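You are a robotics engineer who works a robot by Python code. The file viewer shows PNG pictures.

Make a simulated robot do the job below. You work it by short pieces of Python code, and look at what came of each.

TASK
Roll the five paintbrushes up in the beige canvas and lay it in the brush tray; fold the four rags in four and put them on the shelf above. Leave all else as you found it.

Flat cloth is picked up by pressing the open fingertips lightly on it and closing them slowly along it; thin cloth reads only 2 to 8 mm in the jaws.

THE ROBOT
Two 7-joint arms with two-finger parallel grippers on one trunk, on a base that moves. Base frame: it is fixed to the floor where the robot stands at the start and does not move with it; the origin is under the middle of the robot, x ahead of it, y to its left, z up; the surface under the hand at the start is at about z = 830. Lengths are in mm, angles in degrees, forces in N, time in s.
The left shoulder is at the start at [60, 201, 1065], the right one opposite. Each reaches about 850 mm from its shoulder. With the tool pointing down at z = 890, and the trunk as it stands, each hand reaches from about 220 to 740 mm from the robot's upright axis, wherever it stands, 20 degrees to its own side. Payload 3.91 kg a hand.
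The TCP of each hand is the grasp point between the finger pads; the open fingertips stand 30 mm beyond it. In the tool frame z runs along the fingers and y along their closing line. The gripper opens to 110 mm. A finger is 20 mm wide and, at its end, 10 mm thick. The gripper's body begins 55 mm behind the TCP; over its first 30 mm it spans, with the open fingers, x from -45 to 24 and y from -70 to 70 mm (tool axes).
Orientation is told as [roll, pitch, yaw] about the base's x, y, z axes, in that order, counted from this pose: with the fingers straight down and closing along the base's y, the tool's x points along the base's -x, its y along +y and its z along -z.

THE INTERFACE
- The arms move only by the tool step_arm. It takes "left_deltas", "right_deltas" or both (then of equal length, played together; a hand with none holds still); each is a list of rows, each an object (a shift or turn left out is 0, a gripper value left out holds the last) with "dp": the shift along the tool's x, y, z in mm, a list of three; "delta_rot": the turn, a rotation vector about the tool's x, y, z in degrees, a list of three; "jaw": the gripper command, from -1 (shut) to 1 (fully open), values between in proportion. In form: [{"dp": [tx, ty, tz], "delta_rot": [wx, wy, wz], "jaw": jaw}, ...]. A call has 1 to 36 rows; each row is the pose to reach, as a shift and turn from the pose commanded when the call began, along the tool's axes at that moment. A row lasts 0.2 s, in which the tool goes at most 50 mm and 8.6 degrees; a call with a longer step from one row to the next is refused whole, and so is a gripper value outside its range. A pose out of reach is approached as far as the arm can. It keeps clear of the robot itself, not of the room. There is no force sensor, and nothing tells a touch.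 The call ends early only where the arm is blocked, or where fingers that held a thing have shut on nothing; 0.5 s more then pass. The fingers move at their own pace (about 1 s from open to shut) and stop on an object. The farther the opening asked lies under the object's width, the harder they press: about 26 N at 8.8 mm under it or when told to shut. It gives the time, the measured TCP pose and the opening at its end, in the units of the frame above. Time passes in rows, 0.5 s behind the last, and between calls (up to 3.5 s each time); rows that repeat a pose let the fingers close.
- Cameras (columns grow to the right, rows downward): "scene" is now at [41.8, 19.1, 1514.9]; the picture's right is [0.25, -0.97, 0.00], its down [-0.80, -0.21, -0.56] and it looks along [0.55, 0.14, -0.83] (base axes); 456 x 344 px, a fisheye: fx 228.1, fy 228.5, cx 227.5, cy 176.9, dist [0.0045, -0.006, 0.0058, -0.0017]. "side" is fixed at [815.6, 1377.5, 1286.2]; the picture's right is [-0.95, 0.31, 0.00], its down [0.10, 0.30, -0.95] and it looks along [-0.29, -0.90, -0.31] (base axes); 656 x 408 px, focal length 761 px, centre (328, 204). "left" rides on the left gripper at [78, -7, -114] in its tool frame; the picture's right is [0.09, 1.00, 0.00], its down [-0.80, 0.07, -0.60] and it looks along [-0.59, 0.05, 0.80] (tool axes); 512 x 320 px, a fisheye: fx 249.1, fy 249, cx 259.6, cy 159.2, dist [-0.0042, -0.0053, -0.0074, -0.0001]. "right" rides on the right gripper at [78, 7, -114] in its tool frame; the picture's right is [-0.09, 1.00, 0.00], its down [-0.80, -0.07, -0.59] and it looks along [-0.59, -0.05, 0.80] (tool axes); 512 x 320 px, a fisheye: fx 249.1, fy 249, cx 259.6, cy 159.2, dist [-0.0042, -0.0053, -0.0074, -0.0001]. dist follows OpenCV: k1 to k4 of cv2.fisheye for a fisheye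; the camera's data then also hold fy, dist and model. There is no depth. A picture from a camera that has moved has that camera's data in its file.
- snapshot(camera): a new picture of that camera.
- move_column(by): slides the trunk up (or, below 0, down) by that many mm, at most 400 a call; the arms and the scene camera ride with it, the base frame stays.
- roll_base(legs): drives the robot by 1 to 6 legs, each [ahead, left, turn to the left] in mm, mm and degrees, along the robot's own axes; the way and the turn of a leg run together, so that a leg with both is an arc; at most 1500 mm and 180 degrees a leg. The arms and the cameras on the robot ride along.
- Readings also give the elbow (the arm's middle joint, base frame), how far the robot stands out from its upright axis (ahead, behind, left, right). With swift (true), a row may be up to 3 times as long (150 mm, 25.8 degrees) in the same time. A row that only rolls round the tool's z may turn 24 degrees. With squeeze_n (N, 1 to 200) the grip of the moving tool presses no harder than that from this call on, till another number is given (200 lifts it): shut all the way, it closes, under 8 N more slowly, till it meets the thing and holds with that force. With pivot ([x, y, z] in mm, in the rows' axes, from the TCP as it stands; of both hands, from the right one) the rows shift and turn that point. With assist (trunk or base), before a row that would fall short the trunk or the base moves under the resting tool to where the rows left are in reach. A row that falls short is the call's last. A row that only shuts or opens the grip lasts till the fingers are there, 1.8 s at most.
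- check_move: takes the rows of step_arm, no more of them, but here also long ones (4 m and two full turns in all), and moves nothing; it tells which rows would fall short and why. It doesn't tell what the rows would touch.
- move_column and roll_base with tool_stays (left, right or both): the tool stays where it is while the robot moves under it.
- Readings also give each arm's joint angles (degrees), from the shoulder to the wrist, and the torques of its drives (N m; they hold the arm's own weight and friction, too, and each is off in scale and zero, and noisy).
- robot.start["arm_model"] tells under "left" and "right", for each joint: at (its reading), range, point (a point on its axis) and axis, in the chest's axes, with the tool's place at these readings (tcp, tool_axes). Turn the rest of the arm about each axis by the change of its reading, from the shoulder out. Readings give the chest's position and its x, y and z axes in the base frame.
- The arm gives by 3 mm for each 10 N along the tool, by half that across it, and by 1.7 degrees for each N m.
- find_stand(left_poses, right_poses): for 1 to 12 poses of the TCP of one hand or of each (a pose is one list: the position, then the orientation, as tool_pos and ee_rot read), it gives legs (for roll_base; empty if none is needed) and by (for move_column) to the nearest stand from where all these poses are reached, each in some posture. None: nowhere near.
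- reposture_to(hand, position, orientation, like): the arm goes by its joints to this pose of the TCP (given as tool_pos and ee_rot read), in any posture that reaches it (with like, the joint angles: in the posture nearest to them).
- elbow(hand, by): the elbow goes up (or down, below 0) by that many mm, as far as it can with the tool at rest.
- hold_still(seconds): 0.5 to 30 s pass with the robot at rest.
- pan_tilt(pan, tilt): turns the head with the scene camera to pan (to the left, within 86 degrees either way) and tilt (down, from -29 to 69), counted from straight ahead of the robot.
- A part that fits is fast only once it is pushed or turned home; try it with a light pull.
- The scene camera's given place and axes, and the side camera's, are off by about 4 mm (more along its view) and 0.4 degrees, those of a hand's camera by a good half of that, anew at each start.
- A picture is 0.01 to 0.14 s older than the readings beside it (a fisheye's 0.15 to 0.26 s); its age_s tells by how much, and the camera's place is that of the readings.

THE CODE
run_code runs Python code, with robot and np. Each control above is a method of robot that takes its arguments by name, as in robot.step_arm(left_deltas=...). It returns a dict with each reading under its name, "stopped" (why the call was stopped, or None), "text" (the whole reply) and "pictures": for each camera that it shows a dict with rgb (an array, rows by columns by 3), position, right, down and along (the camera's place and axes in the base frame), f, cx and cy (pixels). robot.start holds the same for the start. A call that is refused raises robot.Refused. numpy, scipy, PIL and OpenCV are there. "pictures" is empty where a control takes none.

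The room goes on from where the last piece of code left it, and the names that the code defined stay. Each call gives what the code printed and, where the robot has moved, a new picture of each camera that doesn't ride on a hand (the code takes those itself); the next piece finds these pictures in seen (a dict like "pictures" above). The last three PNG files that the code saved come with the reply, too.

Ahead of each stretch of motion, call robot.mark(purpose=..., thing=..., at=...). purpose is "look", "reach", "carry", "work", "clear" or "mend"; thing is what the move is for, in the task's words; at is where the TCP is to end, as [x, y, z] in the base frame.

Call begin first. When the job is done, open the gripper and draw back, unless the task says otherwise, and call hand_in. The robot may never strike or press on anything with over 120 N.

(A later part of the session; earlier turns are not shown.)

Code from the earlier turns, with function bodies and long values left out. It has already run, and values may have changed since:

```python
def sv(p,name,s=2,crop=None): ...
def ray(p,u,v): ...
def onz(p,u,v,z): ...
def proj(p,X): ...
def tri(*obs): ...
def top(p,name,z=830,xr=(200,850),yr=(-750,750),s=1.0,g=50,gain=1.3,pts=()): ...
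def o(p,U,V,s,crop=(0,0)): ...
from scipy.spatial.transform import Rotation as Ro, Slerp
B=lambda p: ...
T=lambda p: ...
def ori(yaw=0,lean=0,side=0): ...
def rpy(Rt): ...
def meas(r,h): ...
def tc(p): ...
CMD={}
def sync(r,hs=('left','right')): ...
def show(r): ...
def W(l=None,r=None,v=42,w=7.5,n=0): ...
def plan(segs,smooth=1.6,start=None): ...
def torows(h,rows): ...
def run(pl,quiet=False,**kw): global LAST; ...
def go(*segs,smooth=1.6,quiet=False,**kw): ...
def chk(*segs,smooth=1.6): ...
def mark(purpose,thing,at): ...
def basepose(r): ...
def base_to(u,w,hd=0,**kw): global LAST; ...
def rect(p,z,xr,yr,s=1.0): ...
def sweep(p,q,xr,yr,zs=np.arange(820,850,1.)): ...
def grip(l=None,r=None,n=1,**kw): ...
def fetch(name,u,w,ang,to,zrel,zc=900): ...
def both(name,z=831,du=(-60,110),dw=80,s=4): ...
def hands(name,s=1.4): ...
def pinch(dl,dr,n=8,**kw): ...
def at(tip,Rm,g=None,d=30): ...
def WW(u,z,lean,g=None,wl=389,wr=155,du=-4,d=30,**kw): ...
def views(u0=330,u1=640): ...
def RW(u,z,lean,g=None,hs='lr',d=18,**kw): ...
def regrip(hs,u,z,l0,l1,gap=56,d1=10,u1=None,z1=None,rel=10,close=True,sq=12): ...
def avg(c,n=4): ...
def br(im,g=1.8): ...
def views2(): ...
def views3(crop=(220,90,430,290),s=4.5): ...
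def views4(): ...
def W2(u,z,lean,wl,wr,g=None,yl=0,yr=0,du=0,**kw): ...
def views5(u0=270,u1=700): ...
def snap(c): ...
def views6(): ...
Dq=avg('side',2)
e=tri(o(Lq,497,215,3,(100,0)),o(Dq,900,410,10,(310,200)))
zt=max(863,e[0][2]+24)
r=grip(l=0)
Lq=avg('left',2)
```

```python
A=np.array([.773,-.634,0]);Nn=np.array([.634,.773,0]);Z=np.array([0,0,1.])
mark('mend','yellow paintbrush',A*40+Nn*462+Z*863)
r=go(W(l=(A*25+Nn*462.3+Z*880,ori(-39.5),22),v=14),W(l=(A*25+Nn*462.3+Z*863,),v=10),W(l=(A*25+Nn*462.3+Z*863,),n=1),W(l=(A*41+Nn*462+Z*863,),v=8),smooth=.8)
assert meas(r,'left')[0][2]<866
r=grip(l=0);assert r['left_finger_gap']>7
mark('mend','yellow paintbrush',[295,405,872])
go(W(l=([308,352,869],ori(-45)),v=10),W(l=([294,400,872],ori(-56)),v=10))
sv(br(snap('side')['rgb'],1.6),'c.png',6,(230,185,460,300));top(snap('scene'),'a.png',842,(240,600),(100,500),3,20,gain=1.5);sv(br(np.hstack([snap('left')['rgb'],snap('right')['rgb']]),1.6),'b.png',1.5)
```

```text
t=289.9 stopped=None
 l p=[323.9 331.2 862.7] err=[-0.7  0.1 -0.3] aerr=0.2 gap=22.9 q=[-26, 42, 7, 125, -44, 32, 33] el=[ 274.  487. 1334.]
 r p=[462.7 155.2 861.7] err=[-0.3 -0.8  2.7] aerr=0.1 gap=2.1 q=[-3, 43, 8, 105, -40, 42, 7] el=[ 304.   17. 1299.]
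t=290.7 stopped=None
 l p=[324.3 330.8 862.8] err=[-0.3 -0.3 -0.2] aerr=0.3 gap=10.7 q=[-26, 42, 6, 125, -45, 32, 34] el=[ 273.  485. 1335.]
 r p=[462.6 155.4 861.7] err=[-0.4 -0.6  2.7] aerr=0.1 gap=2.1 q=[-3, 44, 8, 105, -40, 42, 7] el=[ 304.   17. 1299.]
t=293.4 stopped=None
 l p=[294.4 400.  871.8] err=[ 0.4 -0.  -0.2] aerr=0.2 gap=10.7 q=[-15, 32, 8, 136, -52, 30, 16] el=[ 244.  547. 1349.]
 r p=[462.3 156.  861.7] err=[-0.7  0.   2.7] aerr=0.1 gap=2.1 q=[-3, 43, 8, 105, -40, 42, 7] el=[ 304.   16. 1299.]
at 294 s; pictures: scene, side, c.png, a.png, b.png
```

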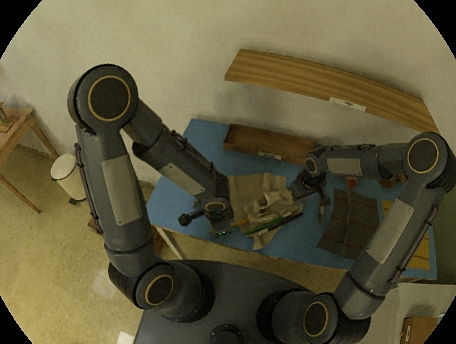

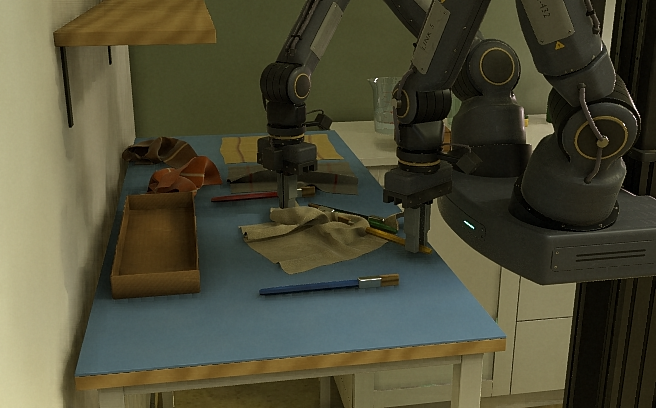

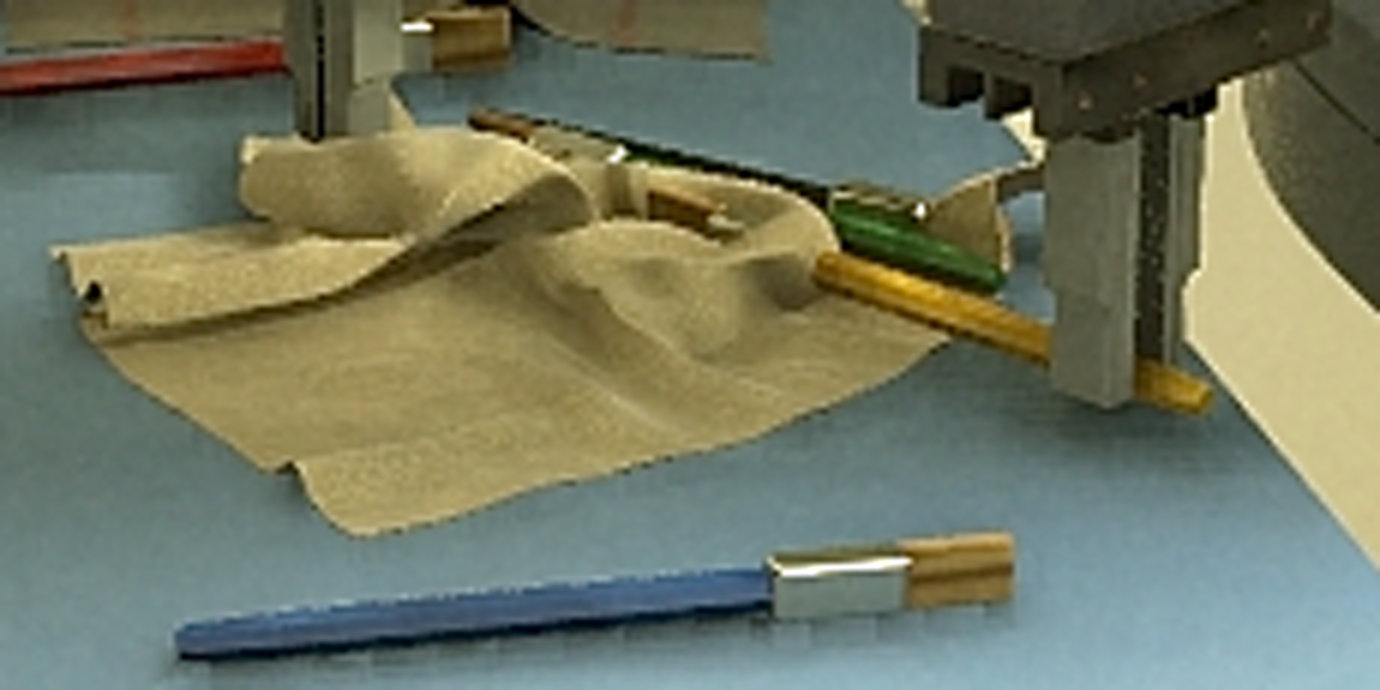

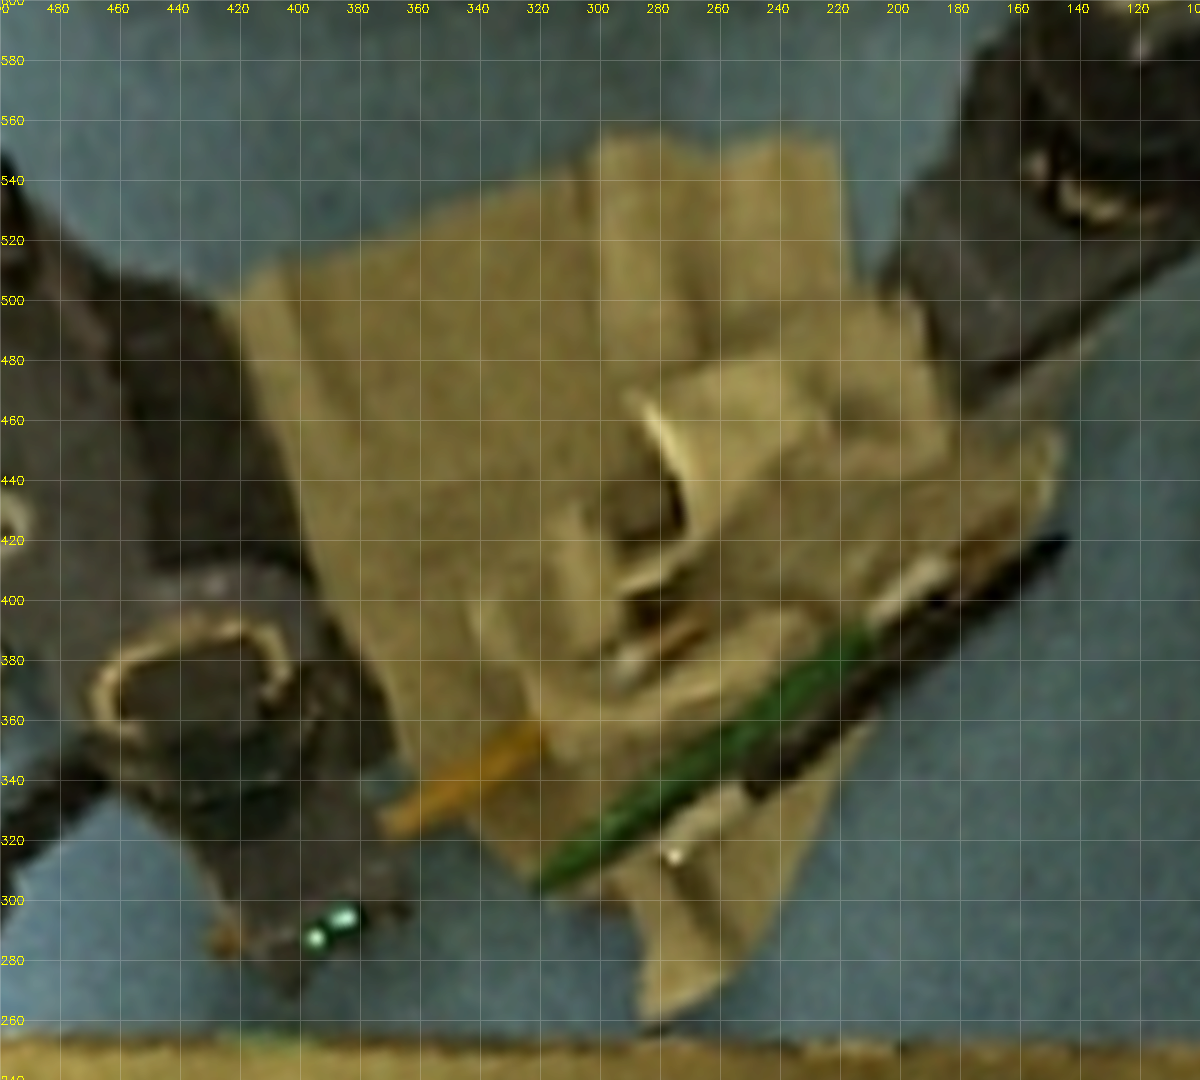

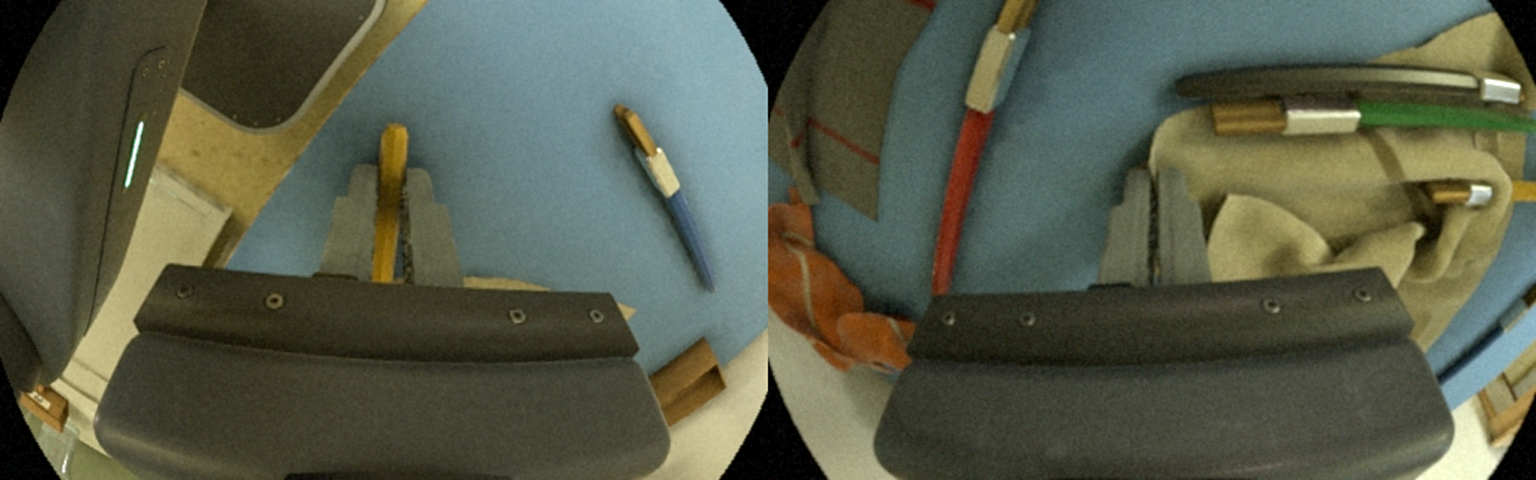

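```python
mark('mend','yellow paintbrush',[275,520,878])
for p,y in(([282,440,874],-59),([276,480,876],-61),([274,525,879],-63)):
    r=go(W(l=(p,ori(y)),v=10),smooth=1)
    if np.linalg.norm(meas(r,'right')[0][:2]-CMD['right'][0][:2])>3.5: break
sv(br(snap('side')['rgb'],1.6),'c.png',5,(230,185,500,330));top(snap('scene'),'a.png',842,(240,600),(100,560),2.6,20,gain=1.5)
```

```text
t=295.2 stopped=None
 l p=[284.7 437.3 874.3] err=[ 2.7 -2.7  0.3] aerr=0.5 gap=10.7 q=[-9, 27, 7, 141, -54, 28, 8] el=[ 222.  573. 1355.]
 r p=[460.3 159.7 861.8] err=[-2.7  3.7  2.8] aerr=0.8 gap=2.1 q=[-2, 44, 9, 106, -39, 42, 6] el=[ 304.   16. 1298.]
at 296 s; pictures: scene, side, c.png, a.png
```

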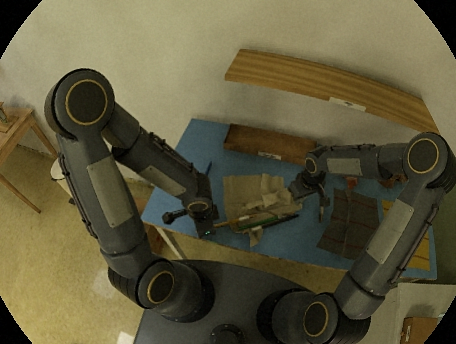

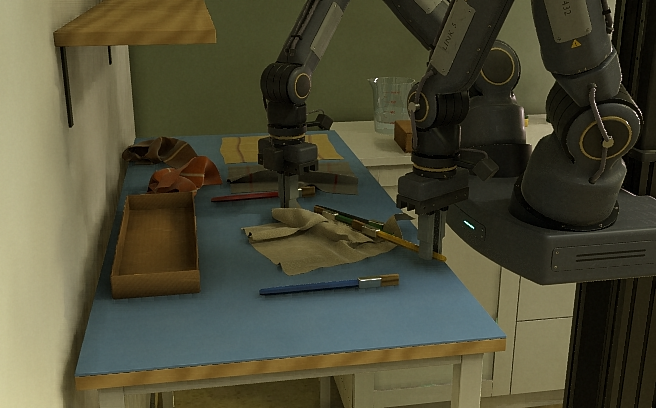

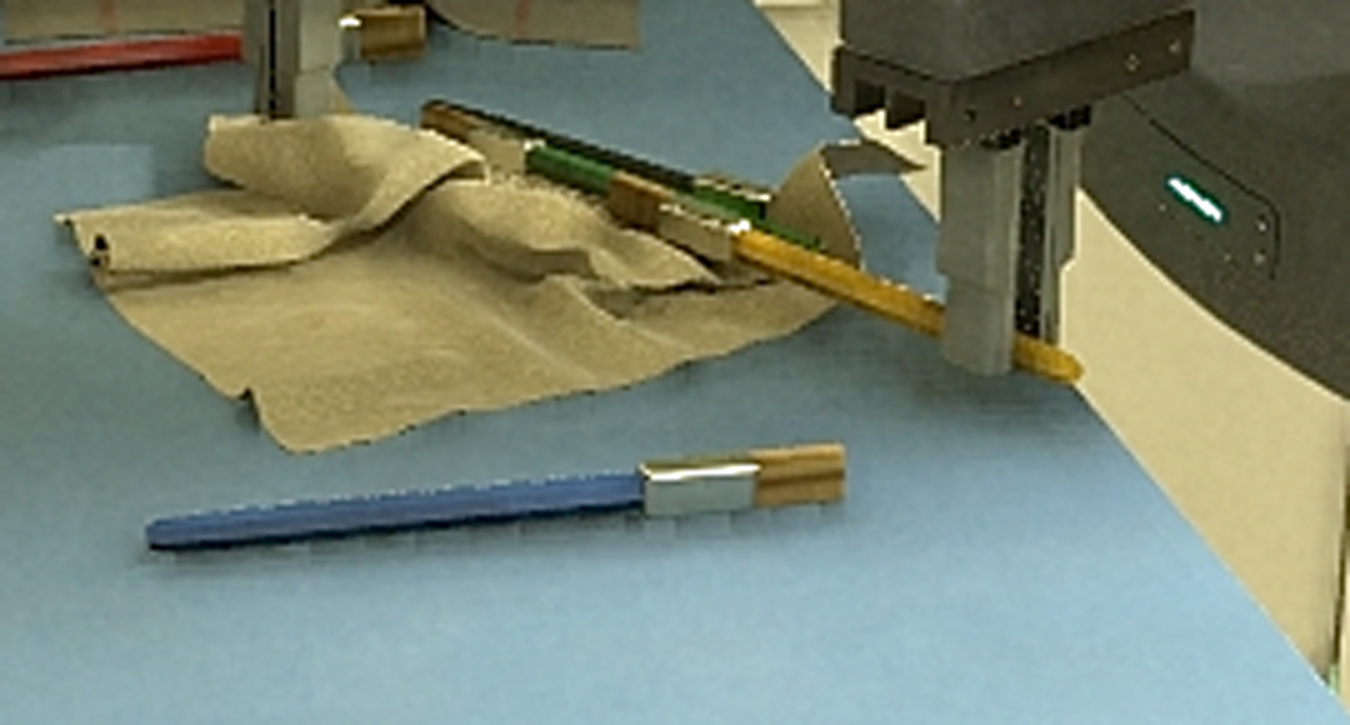

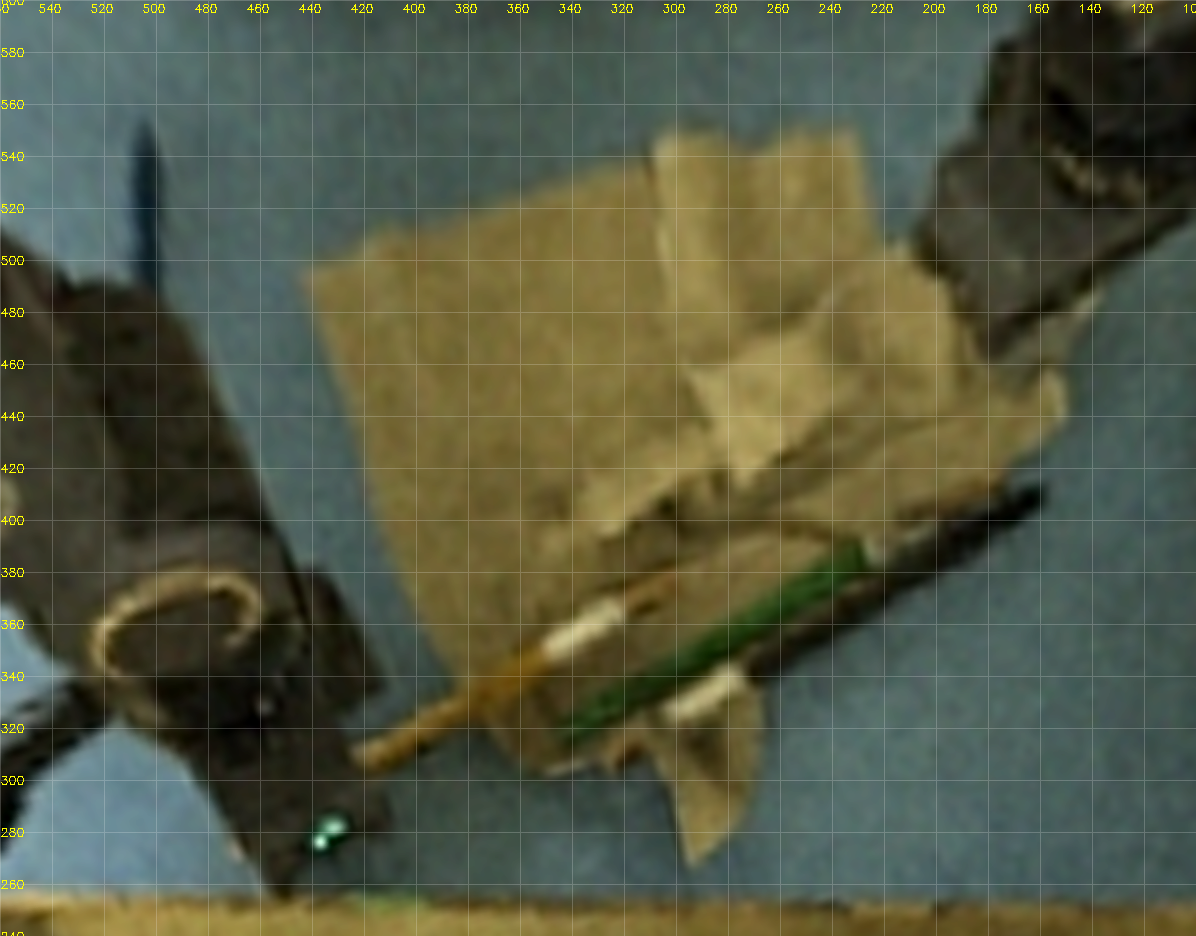

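```python
mark('mend','yellow paintbrush',[285,462,900])
go(W(l=([284,462,900],ori(-58)),v=14),smooth=1)
sv(br(snap('side')['rgb'],1.6),'c.png',5,(230,170,500,330))
```

```text
t=297.1 stopped=None
 l p=[284.  462.4 899.6] err=[-0.   0.4 -0.4] aerr=0.2 gap=10.7 q=[-2, 19, 10, 141, -45, 33, -5] el=[ 179.  598. 1366.]
 r p=[462.6 155.7 861.7] err=[-0.4 -0.3  2.7] aerr=0.1 gap=2.1 q=[-3, 44, 8, 105, -40, 42, 7] el=[ 304.   16. 1299.]
at 297 s; pictures: scene, side, c.png
```

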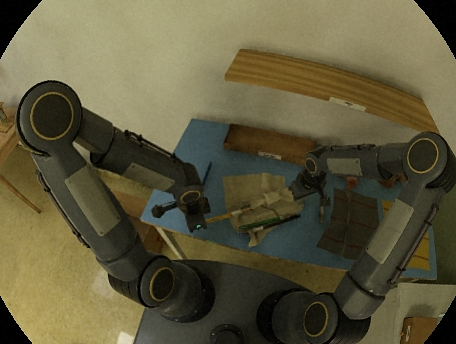

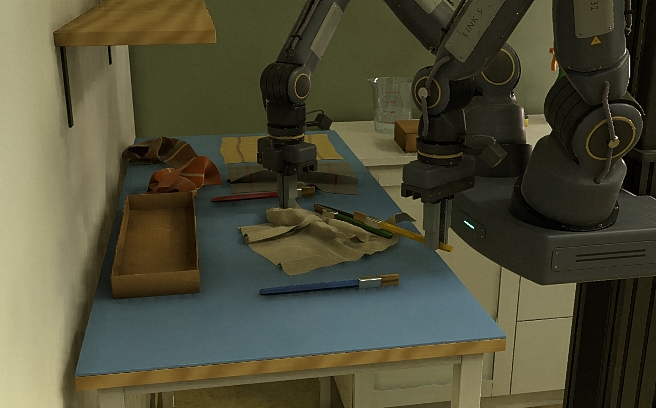

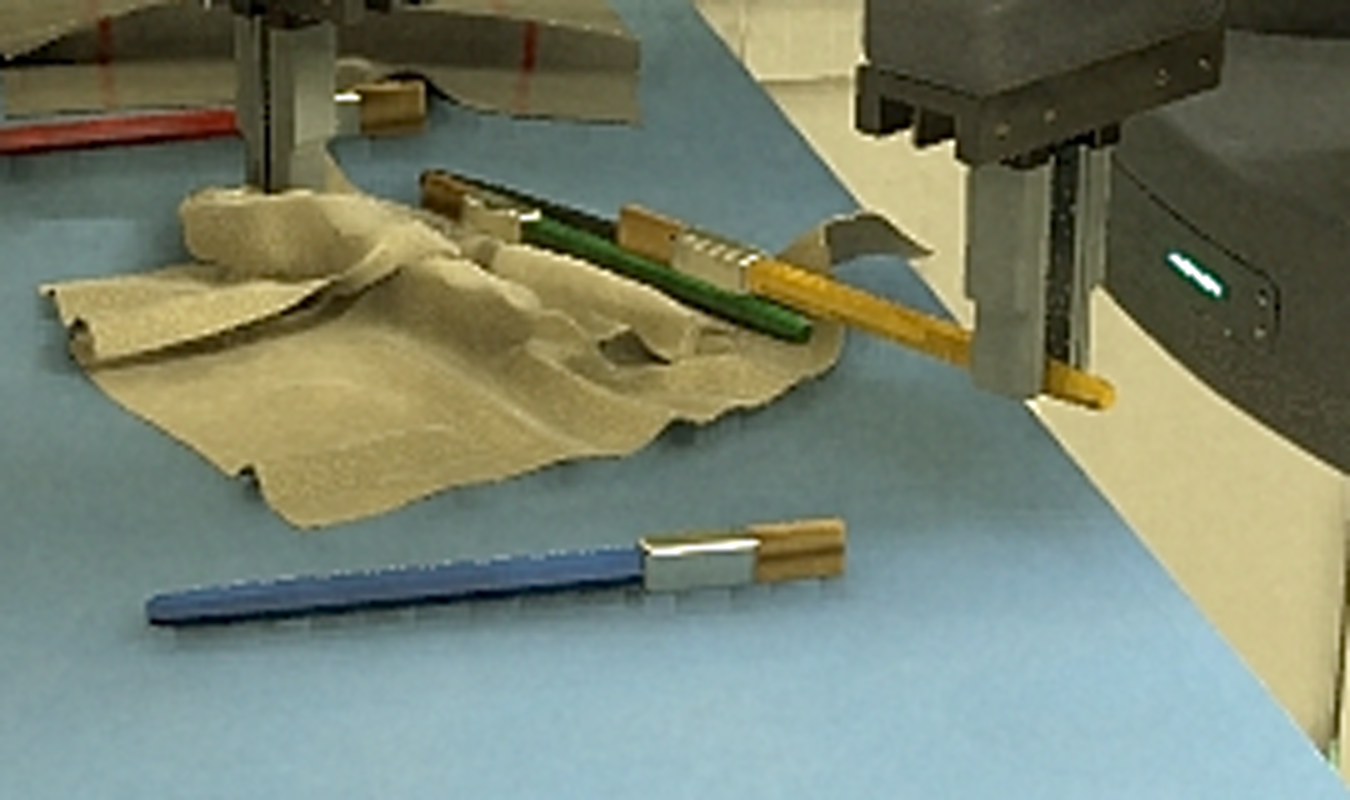

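```python
mark('mend','yellow paintbrush',[380,526,864])
go(W(l=([372,520,902],ori(0)),w=8),W(l=([380,526,888],),v=25),W(l=([380,526,864],),v=12),quiet=True)
grip(l=18,quiet=True)
mark('mend','green paintbrush',[345,285,895])
go(W(l=([380,526,905],),v=28),W(l=([346,285,905],ori(-58),20),w=8))
Lq=avg('left',2)
top(Lq,'a.png',838,(250,430),(170,390),5,10,gain=1.7,pts=[CMD['left'][0]]);sv(br(Lq['rgb'],1.6),'b.png',3,(100,0,420,200));sv(br(snap('right')['rgb'],1.7),'c.png',2)
```

```text
t=303.2 stopped=None
 l p=[345.3 283.9 904.8] err=[-0.7 -1.1 -0.2] aerr=0.2 gap=20.5 q=[-24, 42, 17, 116, -41, 45, 15] el=[ 277.  492. 1332.]
 r p=[462.5 155.4 861.7] err=[-0.5 -0.6  2.7] aerr=0.1 gap=2.1 q=[-3, 44, 8, 105, -40, 42, 7] el=[ 304.   16. 1300.]
at 303 s; pictures: scene, side, a.png, b.png, c.png
```

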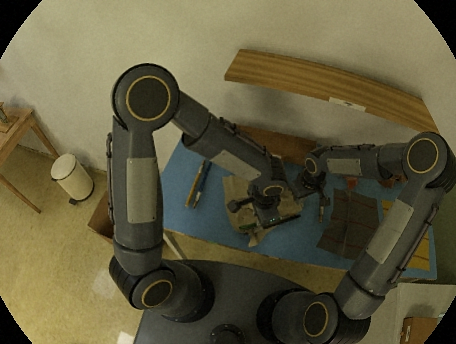

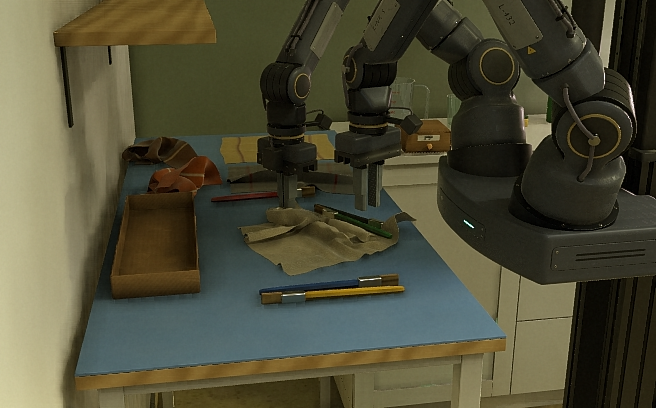

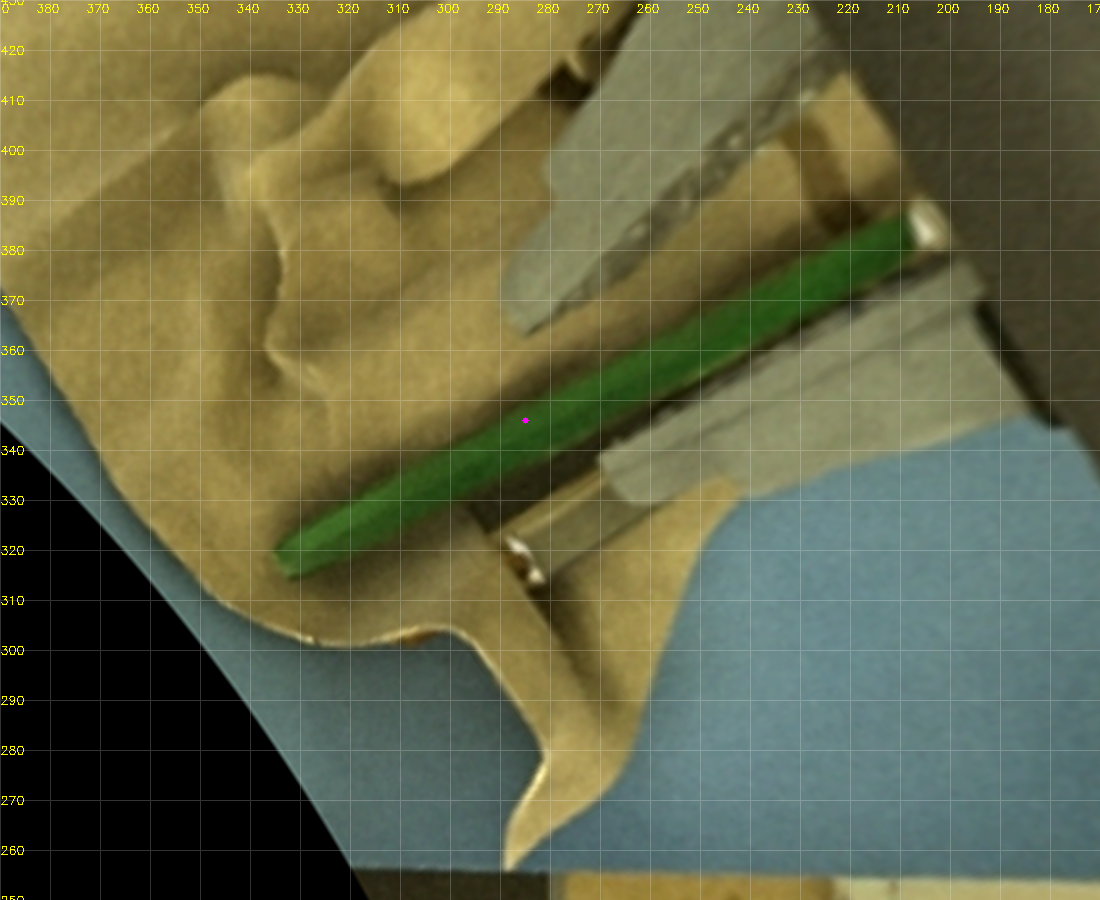

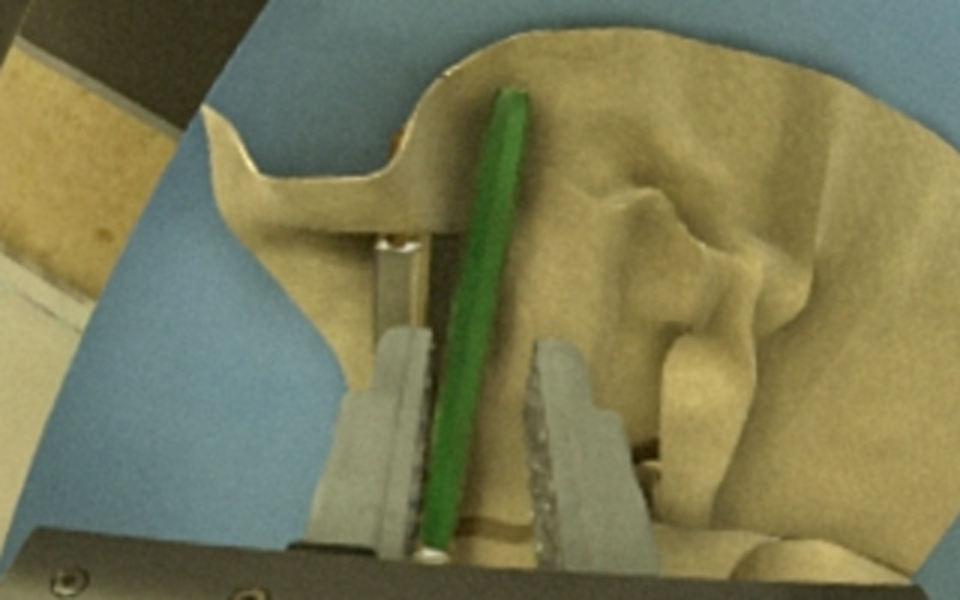

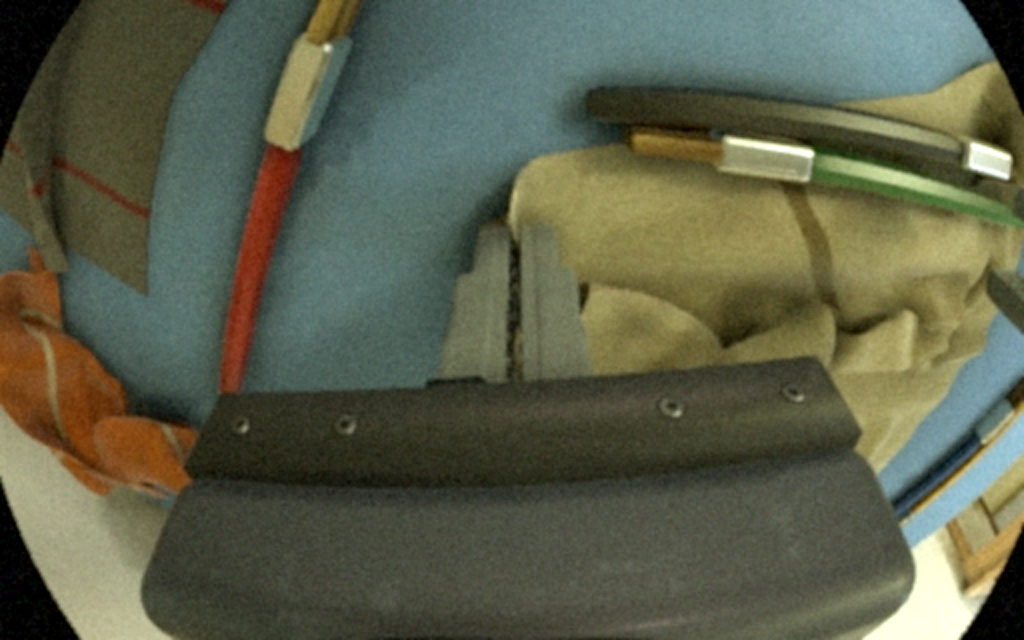

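```python
def orit(yaw,tilt):  # tilt>0: camera side of the tool goes down
    return ori(yaw)@Ro.from_euler('y',-tilt,degrees=True).as_matrix()
print((orit(-60,30)[:,0]).round(2))
s1=[W(l=([350,248,885],ori(-60),44),v=25),W(l=([350,248,863],),v=12)]
chk(*s1)
mark('mend','black paintbrush',[350,248,863])
r=go(*s1,smooth=1)
assert meas(r,'left')[0][2]<866
go(W(l=(None,None,24),n=2),W(l=(None,None,0),n=1),smooth=.5)
sv(br(snap('left')['rgb'],1.6),'b.png',3,(100,0,420,200))
```

```text
[-0.43  0.75 -0.5 ]
6 rows: every row is in reach
t=304.6 stopped=None
 l p=[349.6 247.7 863.1] err=[-0.4 -0.3  0.1] aerr=0.2 gap=43.7 q=[-28, 52, 15, 111, -44, 41, 18] el=[ 304.  447. 1304.]
 r p=[462.6 155.4 861.7] err=[-0.4 -0.6  2.7] aerr=0.1 gap=2.1 q=[-3, 44, 8, 105, -40, 42, 7] el=[ 304.   16. 1300.]
t=315.8 stopped=None
 l p=[349.8 247.  863.3] err=[-0.2 -1.   0.3] aerr=0.3 gap=22.1 q=[-28, 52, 14, 111, -44, 41, 18] el=[ 303.  446. 1306.]
 r p=[462.3 155.6 861.7] err=[-0.7 -0.4  2.7] aerr=0.1 gap=2.1 q=[-3, 44, 8, 105, -40, 42, 7] el=[ 304.   16. 1299.]
at 317 s; pictures: scene, side, b.png
```

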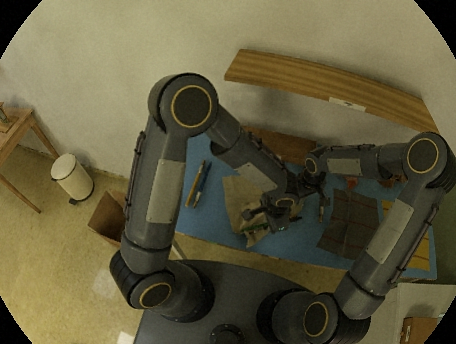

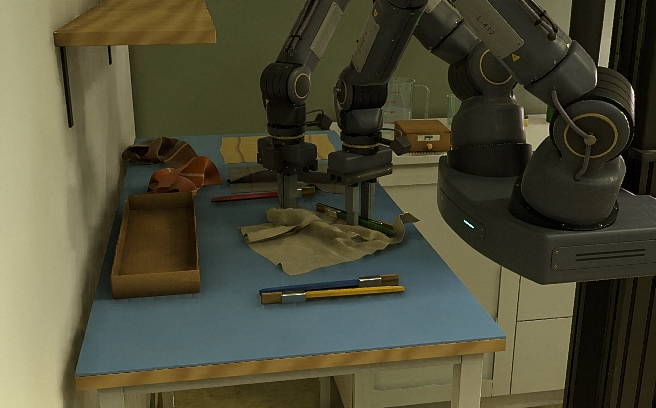

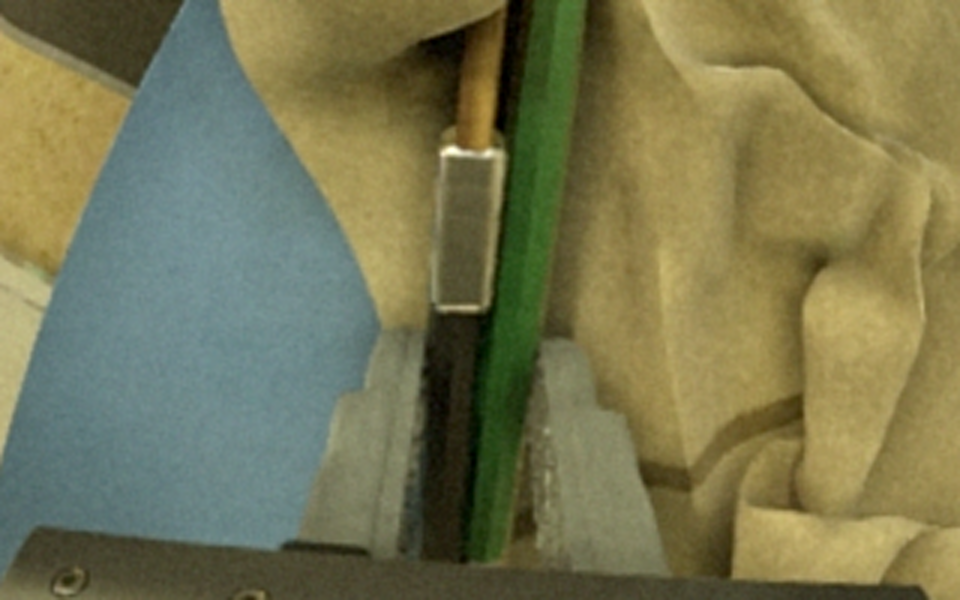

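```python
mark('mend','black paintbrush',[345,270,985])
go(W(l=at([354,241,850],orit(-60,5)),v=10),W(l=at([356,245,905],orit(-60,25)),v=18,w=6),W(l=at([356,262,955],orit(-60,30)),v=18))
sv(br(snap('side')['rgb'],1.6),'c.png',5,(230,120,460,300));sv(br(np.hstack([snap('left')['rgb'],snap('right')['rgb']]),1.6),'b.png',1.5)
```

```text
t=319.7 stopped=None
 l p=[348.6 274.5 981. ] err=[ 0.1 -0.5  0. ] aerr=0.2 gap=22.1 q=[-14, 22, 24, 130, -43, 18, 11] el=[ 195.  571. 1369.]
 r p=[462.6 155.6 861.7] err=[-0.4 -0.4  2.7] aerr=0.0 gap=2.1 q=[-3, 44, 8, 105, -40, 42, 7] el=[ 304.   16. 1299.]
at 322 s; pictures: scene, side, c.png, b.png
```

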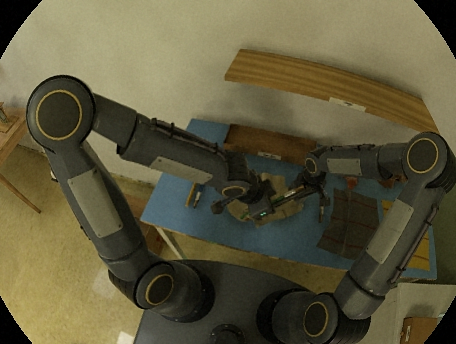

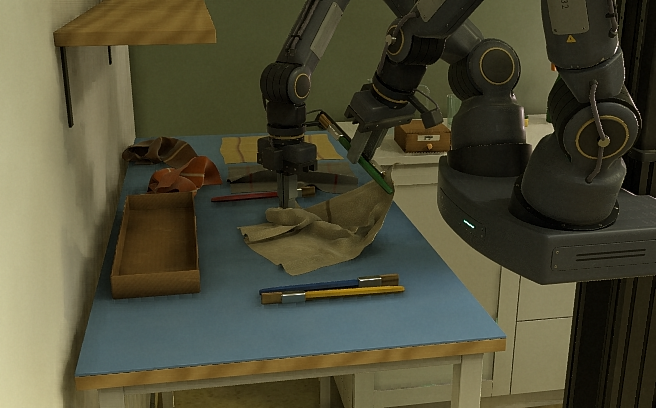

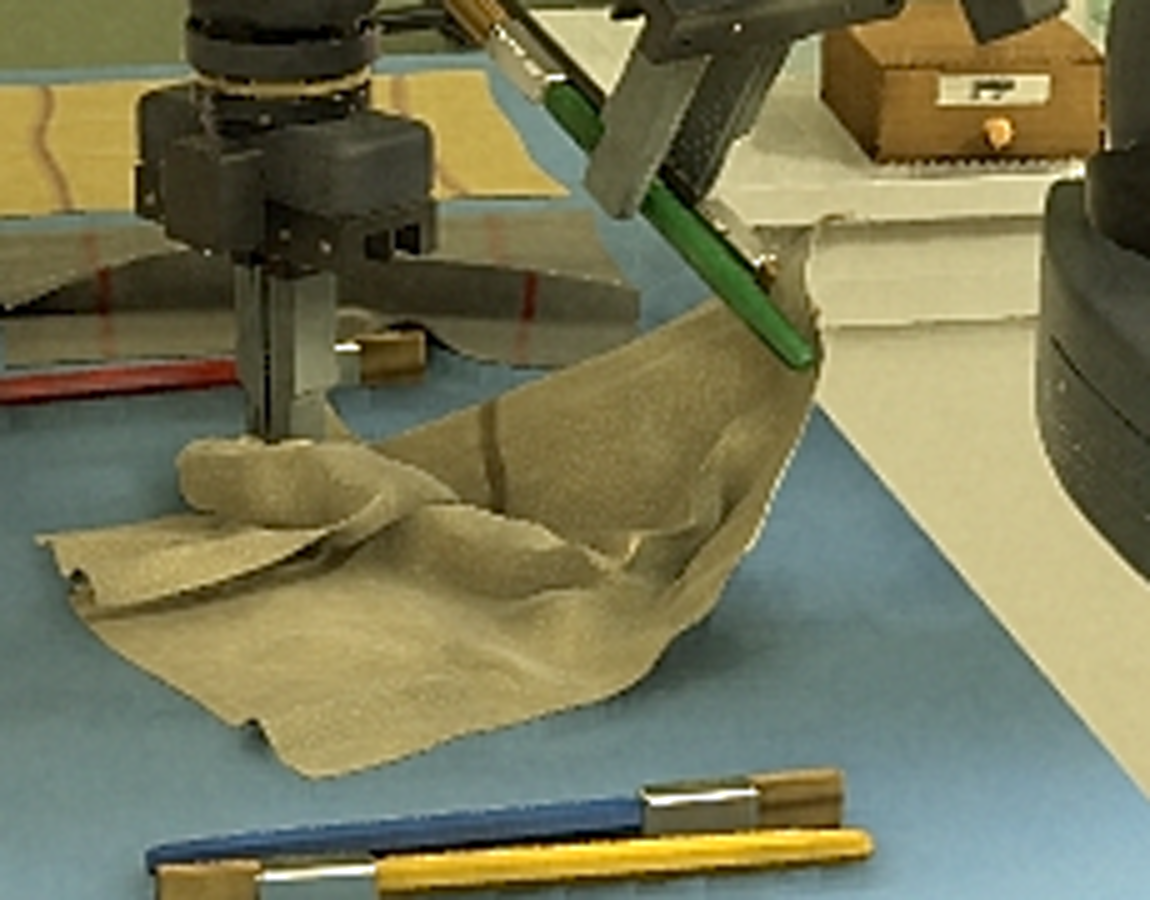

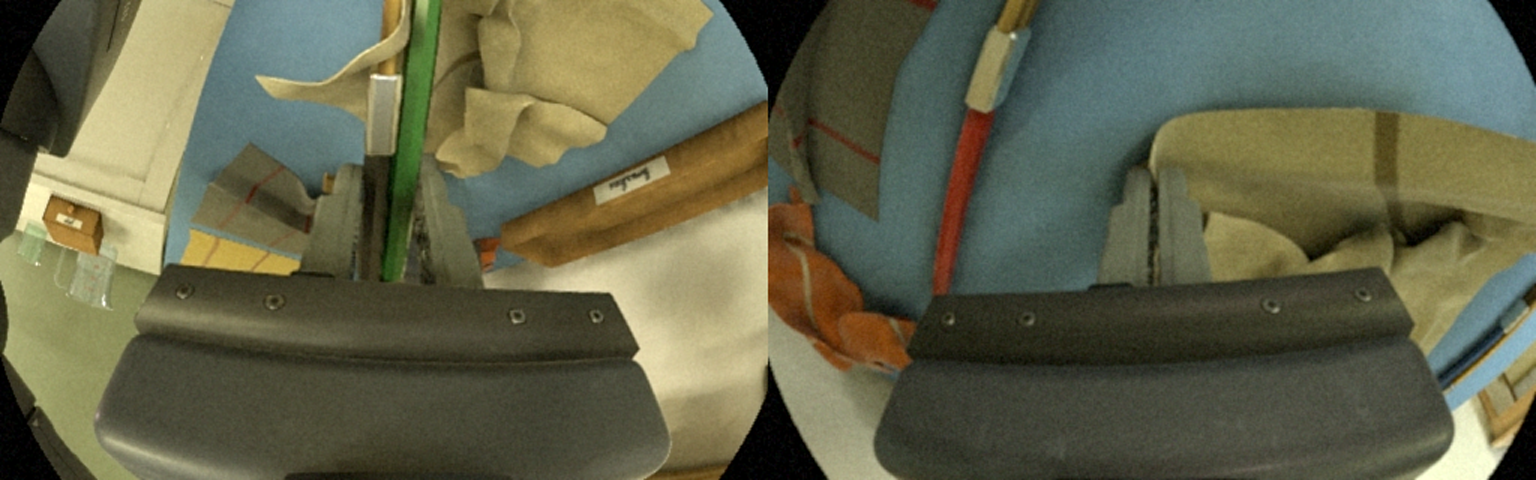

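```python
def byhead(tip,yaw,tilt,ahead=80):
    Rm=orit(yaw,tilt);return (np.array(tip,float)-ahead*Rm[:,0]-27*Rm[:,2],Rm,None)
print(CMD['left'][0]+80*CMD['left'][1][:,0]+27*CMD['left'][1][:,2])
s1=[W(l=byhead([350,320,930],-20,26),w=8),W(l=byhead([390,330,935],40,24),w=8),W(l=byhead([420,345,930],100,24),w=8),W(l=byhead([402,440,972],100,24),v=14)]
chk(*s1)
mark('mend','black paintbrush',s1[-1]['left'][0])
go(*s1)
sv(br(snap('side')['rgb'],1.6),'c.png',4,(180,60,460,320));sv(br(np.hstack([snap('left')['rgb'],snap('right')['rgb']]),1.6),'b.png',1.5)
```

```text
[320.60898385 323.29903811 917.59807621]
30 rows: every row is in reach
t=330.3 stopped=None
 l p=[ 390.6  501.1 1029.3] err=[-0.6 -0.   0.1] aerr=0.2 gap=22.1 q=[-42, 22, -26, 110, -33, 71, 132] el=[ 163.  522. 1389.]
 r p=[462.5 155.6 861.7] err=[-0.5 -0.4  2.7] aerr=0.1 gap=2.1 q=[-3, 44, 8, 105, -40, 42, 7] el=[ 304.   16. 1299.]
at 332 s; pictures: scene, side, c.png, b.png
```

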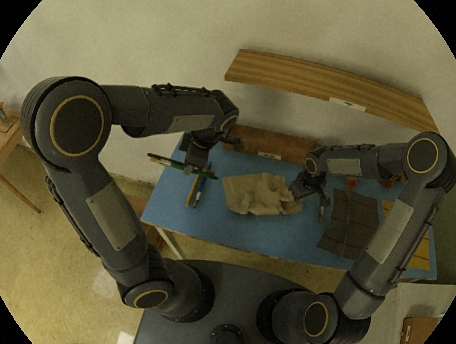

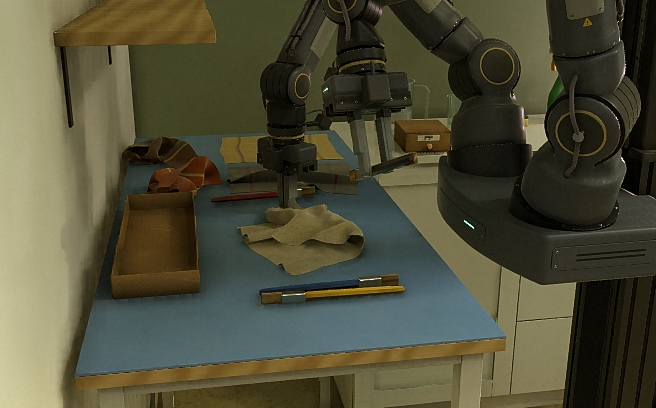

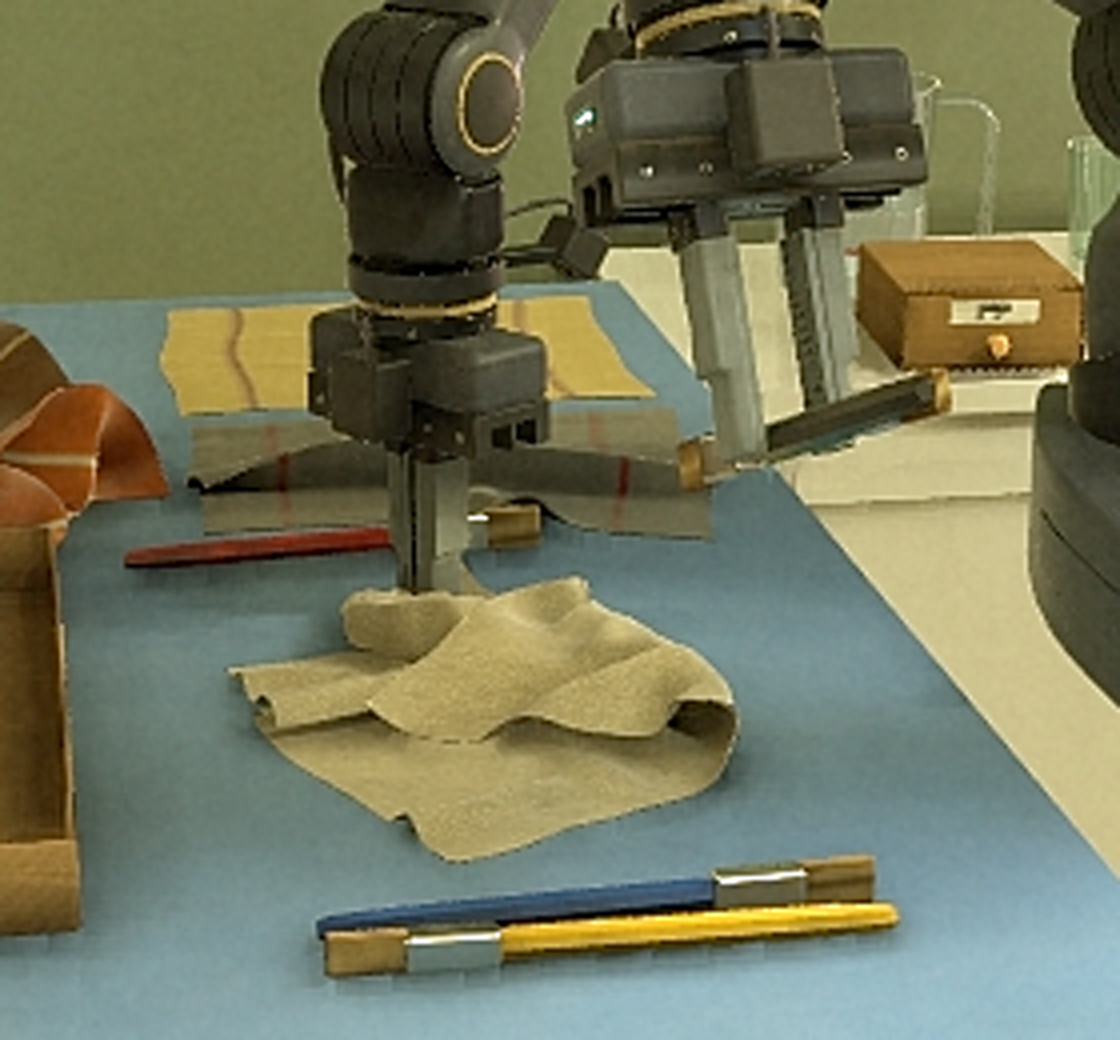

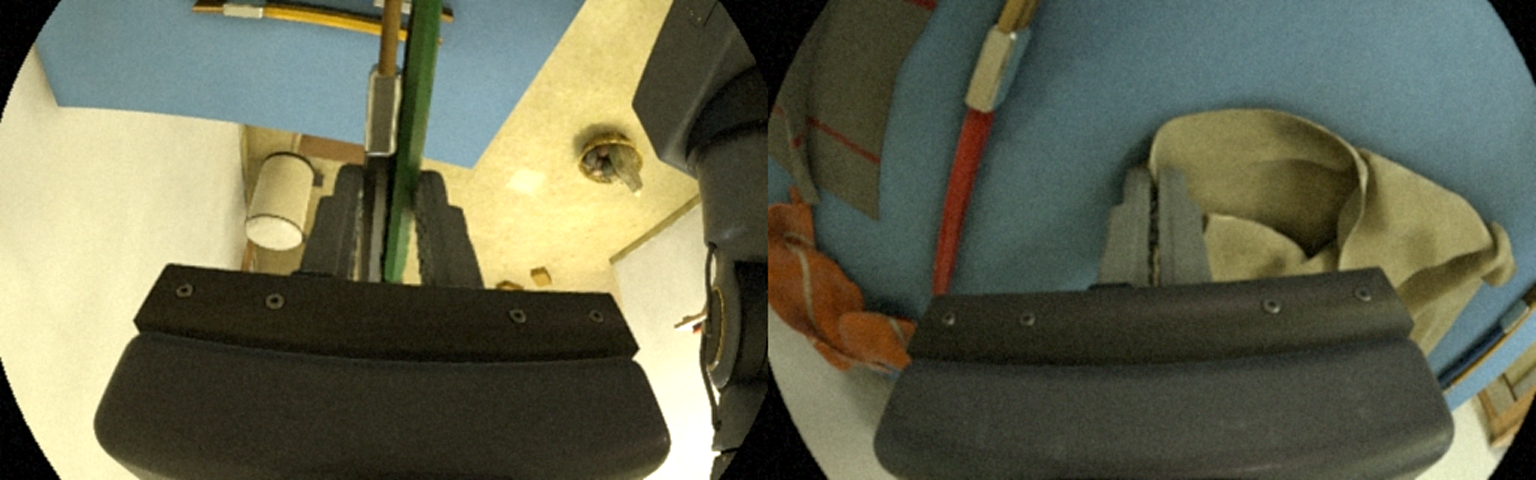

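```python
mark('mend','paintbrushes',[434,559,863])
go(W(l=([428,555,925],ori(5)),w=8.2),W(l=([434,559,890],ori(0)),v=25),W(l=([434,559,863.5],),v=12))
sv(br(snap('left')['rgb'],1.4),'b.png',3,(100,0,420,200))
grip(l=30,quiet=True)
sv(br(snap('side')['rgb'],1.5),'c.png',5,(210,180,450,340));top(snap('scene'),'a.png',840,(260,620),(40,640),2.2,20,gain=1.5)
```

```text
t=337.4 stopped=None
 l p=[434.3 558.4 863.6] err=[ 0.3 -0.6  0.1] aerr=0.3 gap=22.1 q=[2, 34, -8, 111, -26, 35, 12] el=[ 258.  597. 1326.]
 r p=[462.5 155.9 861.7] err=[-0.5 -0.1  2.7] aerr=0.1 gap=2.1 q=[-3, 44, 8, 105, -40, 42, 7] el=[ 304.   17. 1299.]
at 339 s; pictures: scene, side, b.png, c.png, a.png
```

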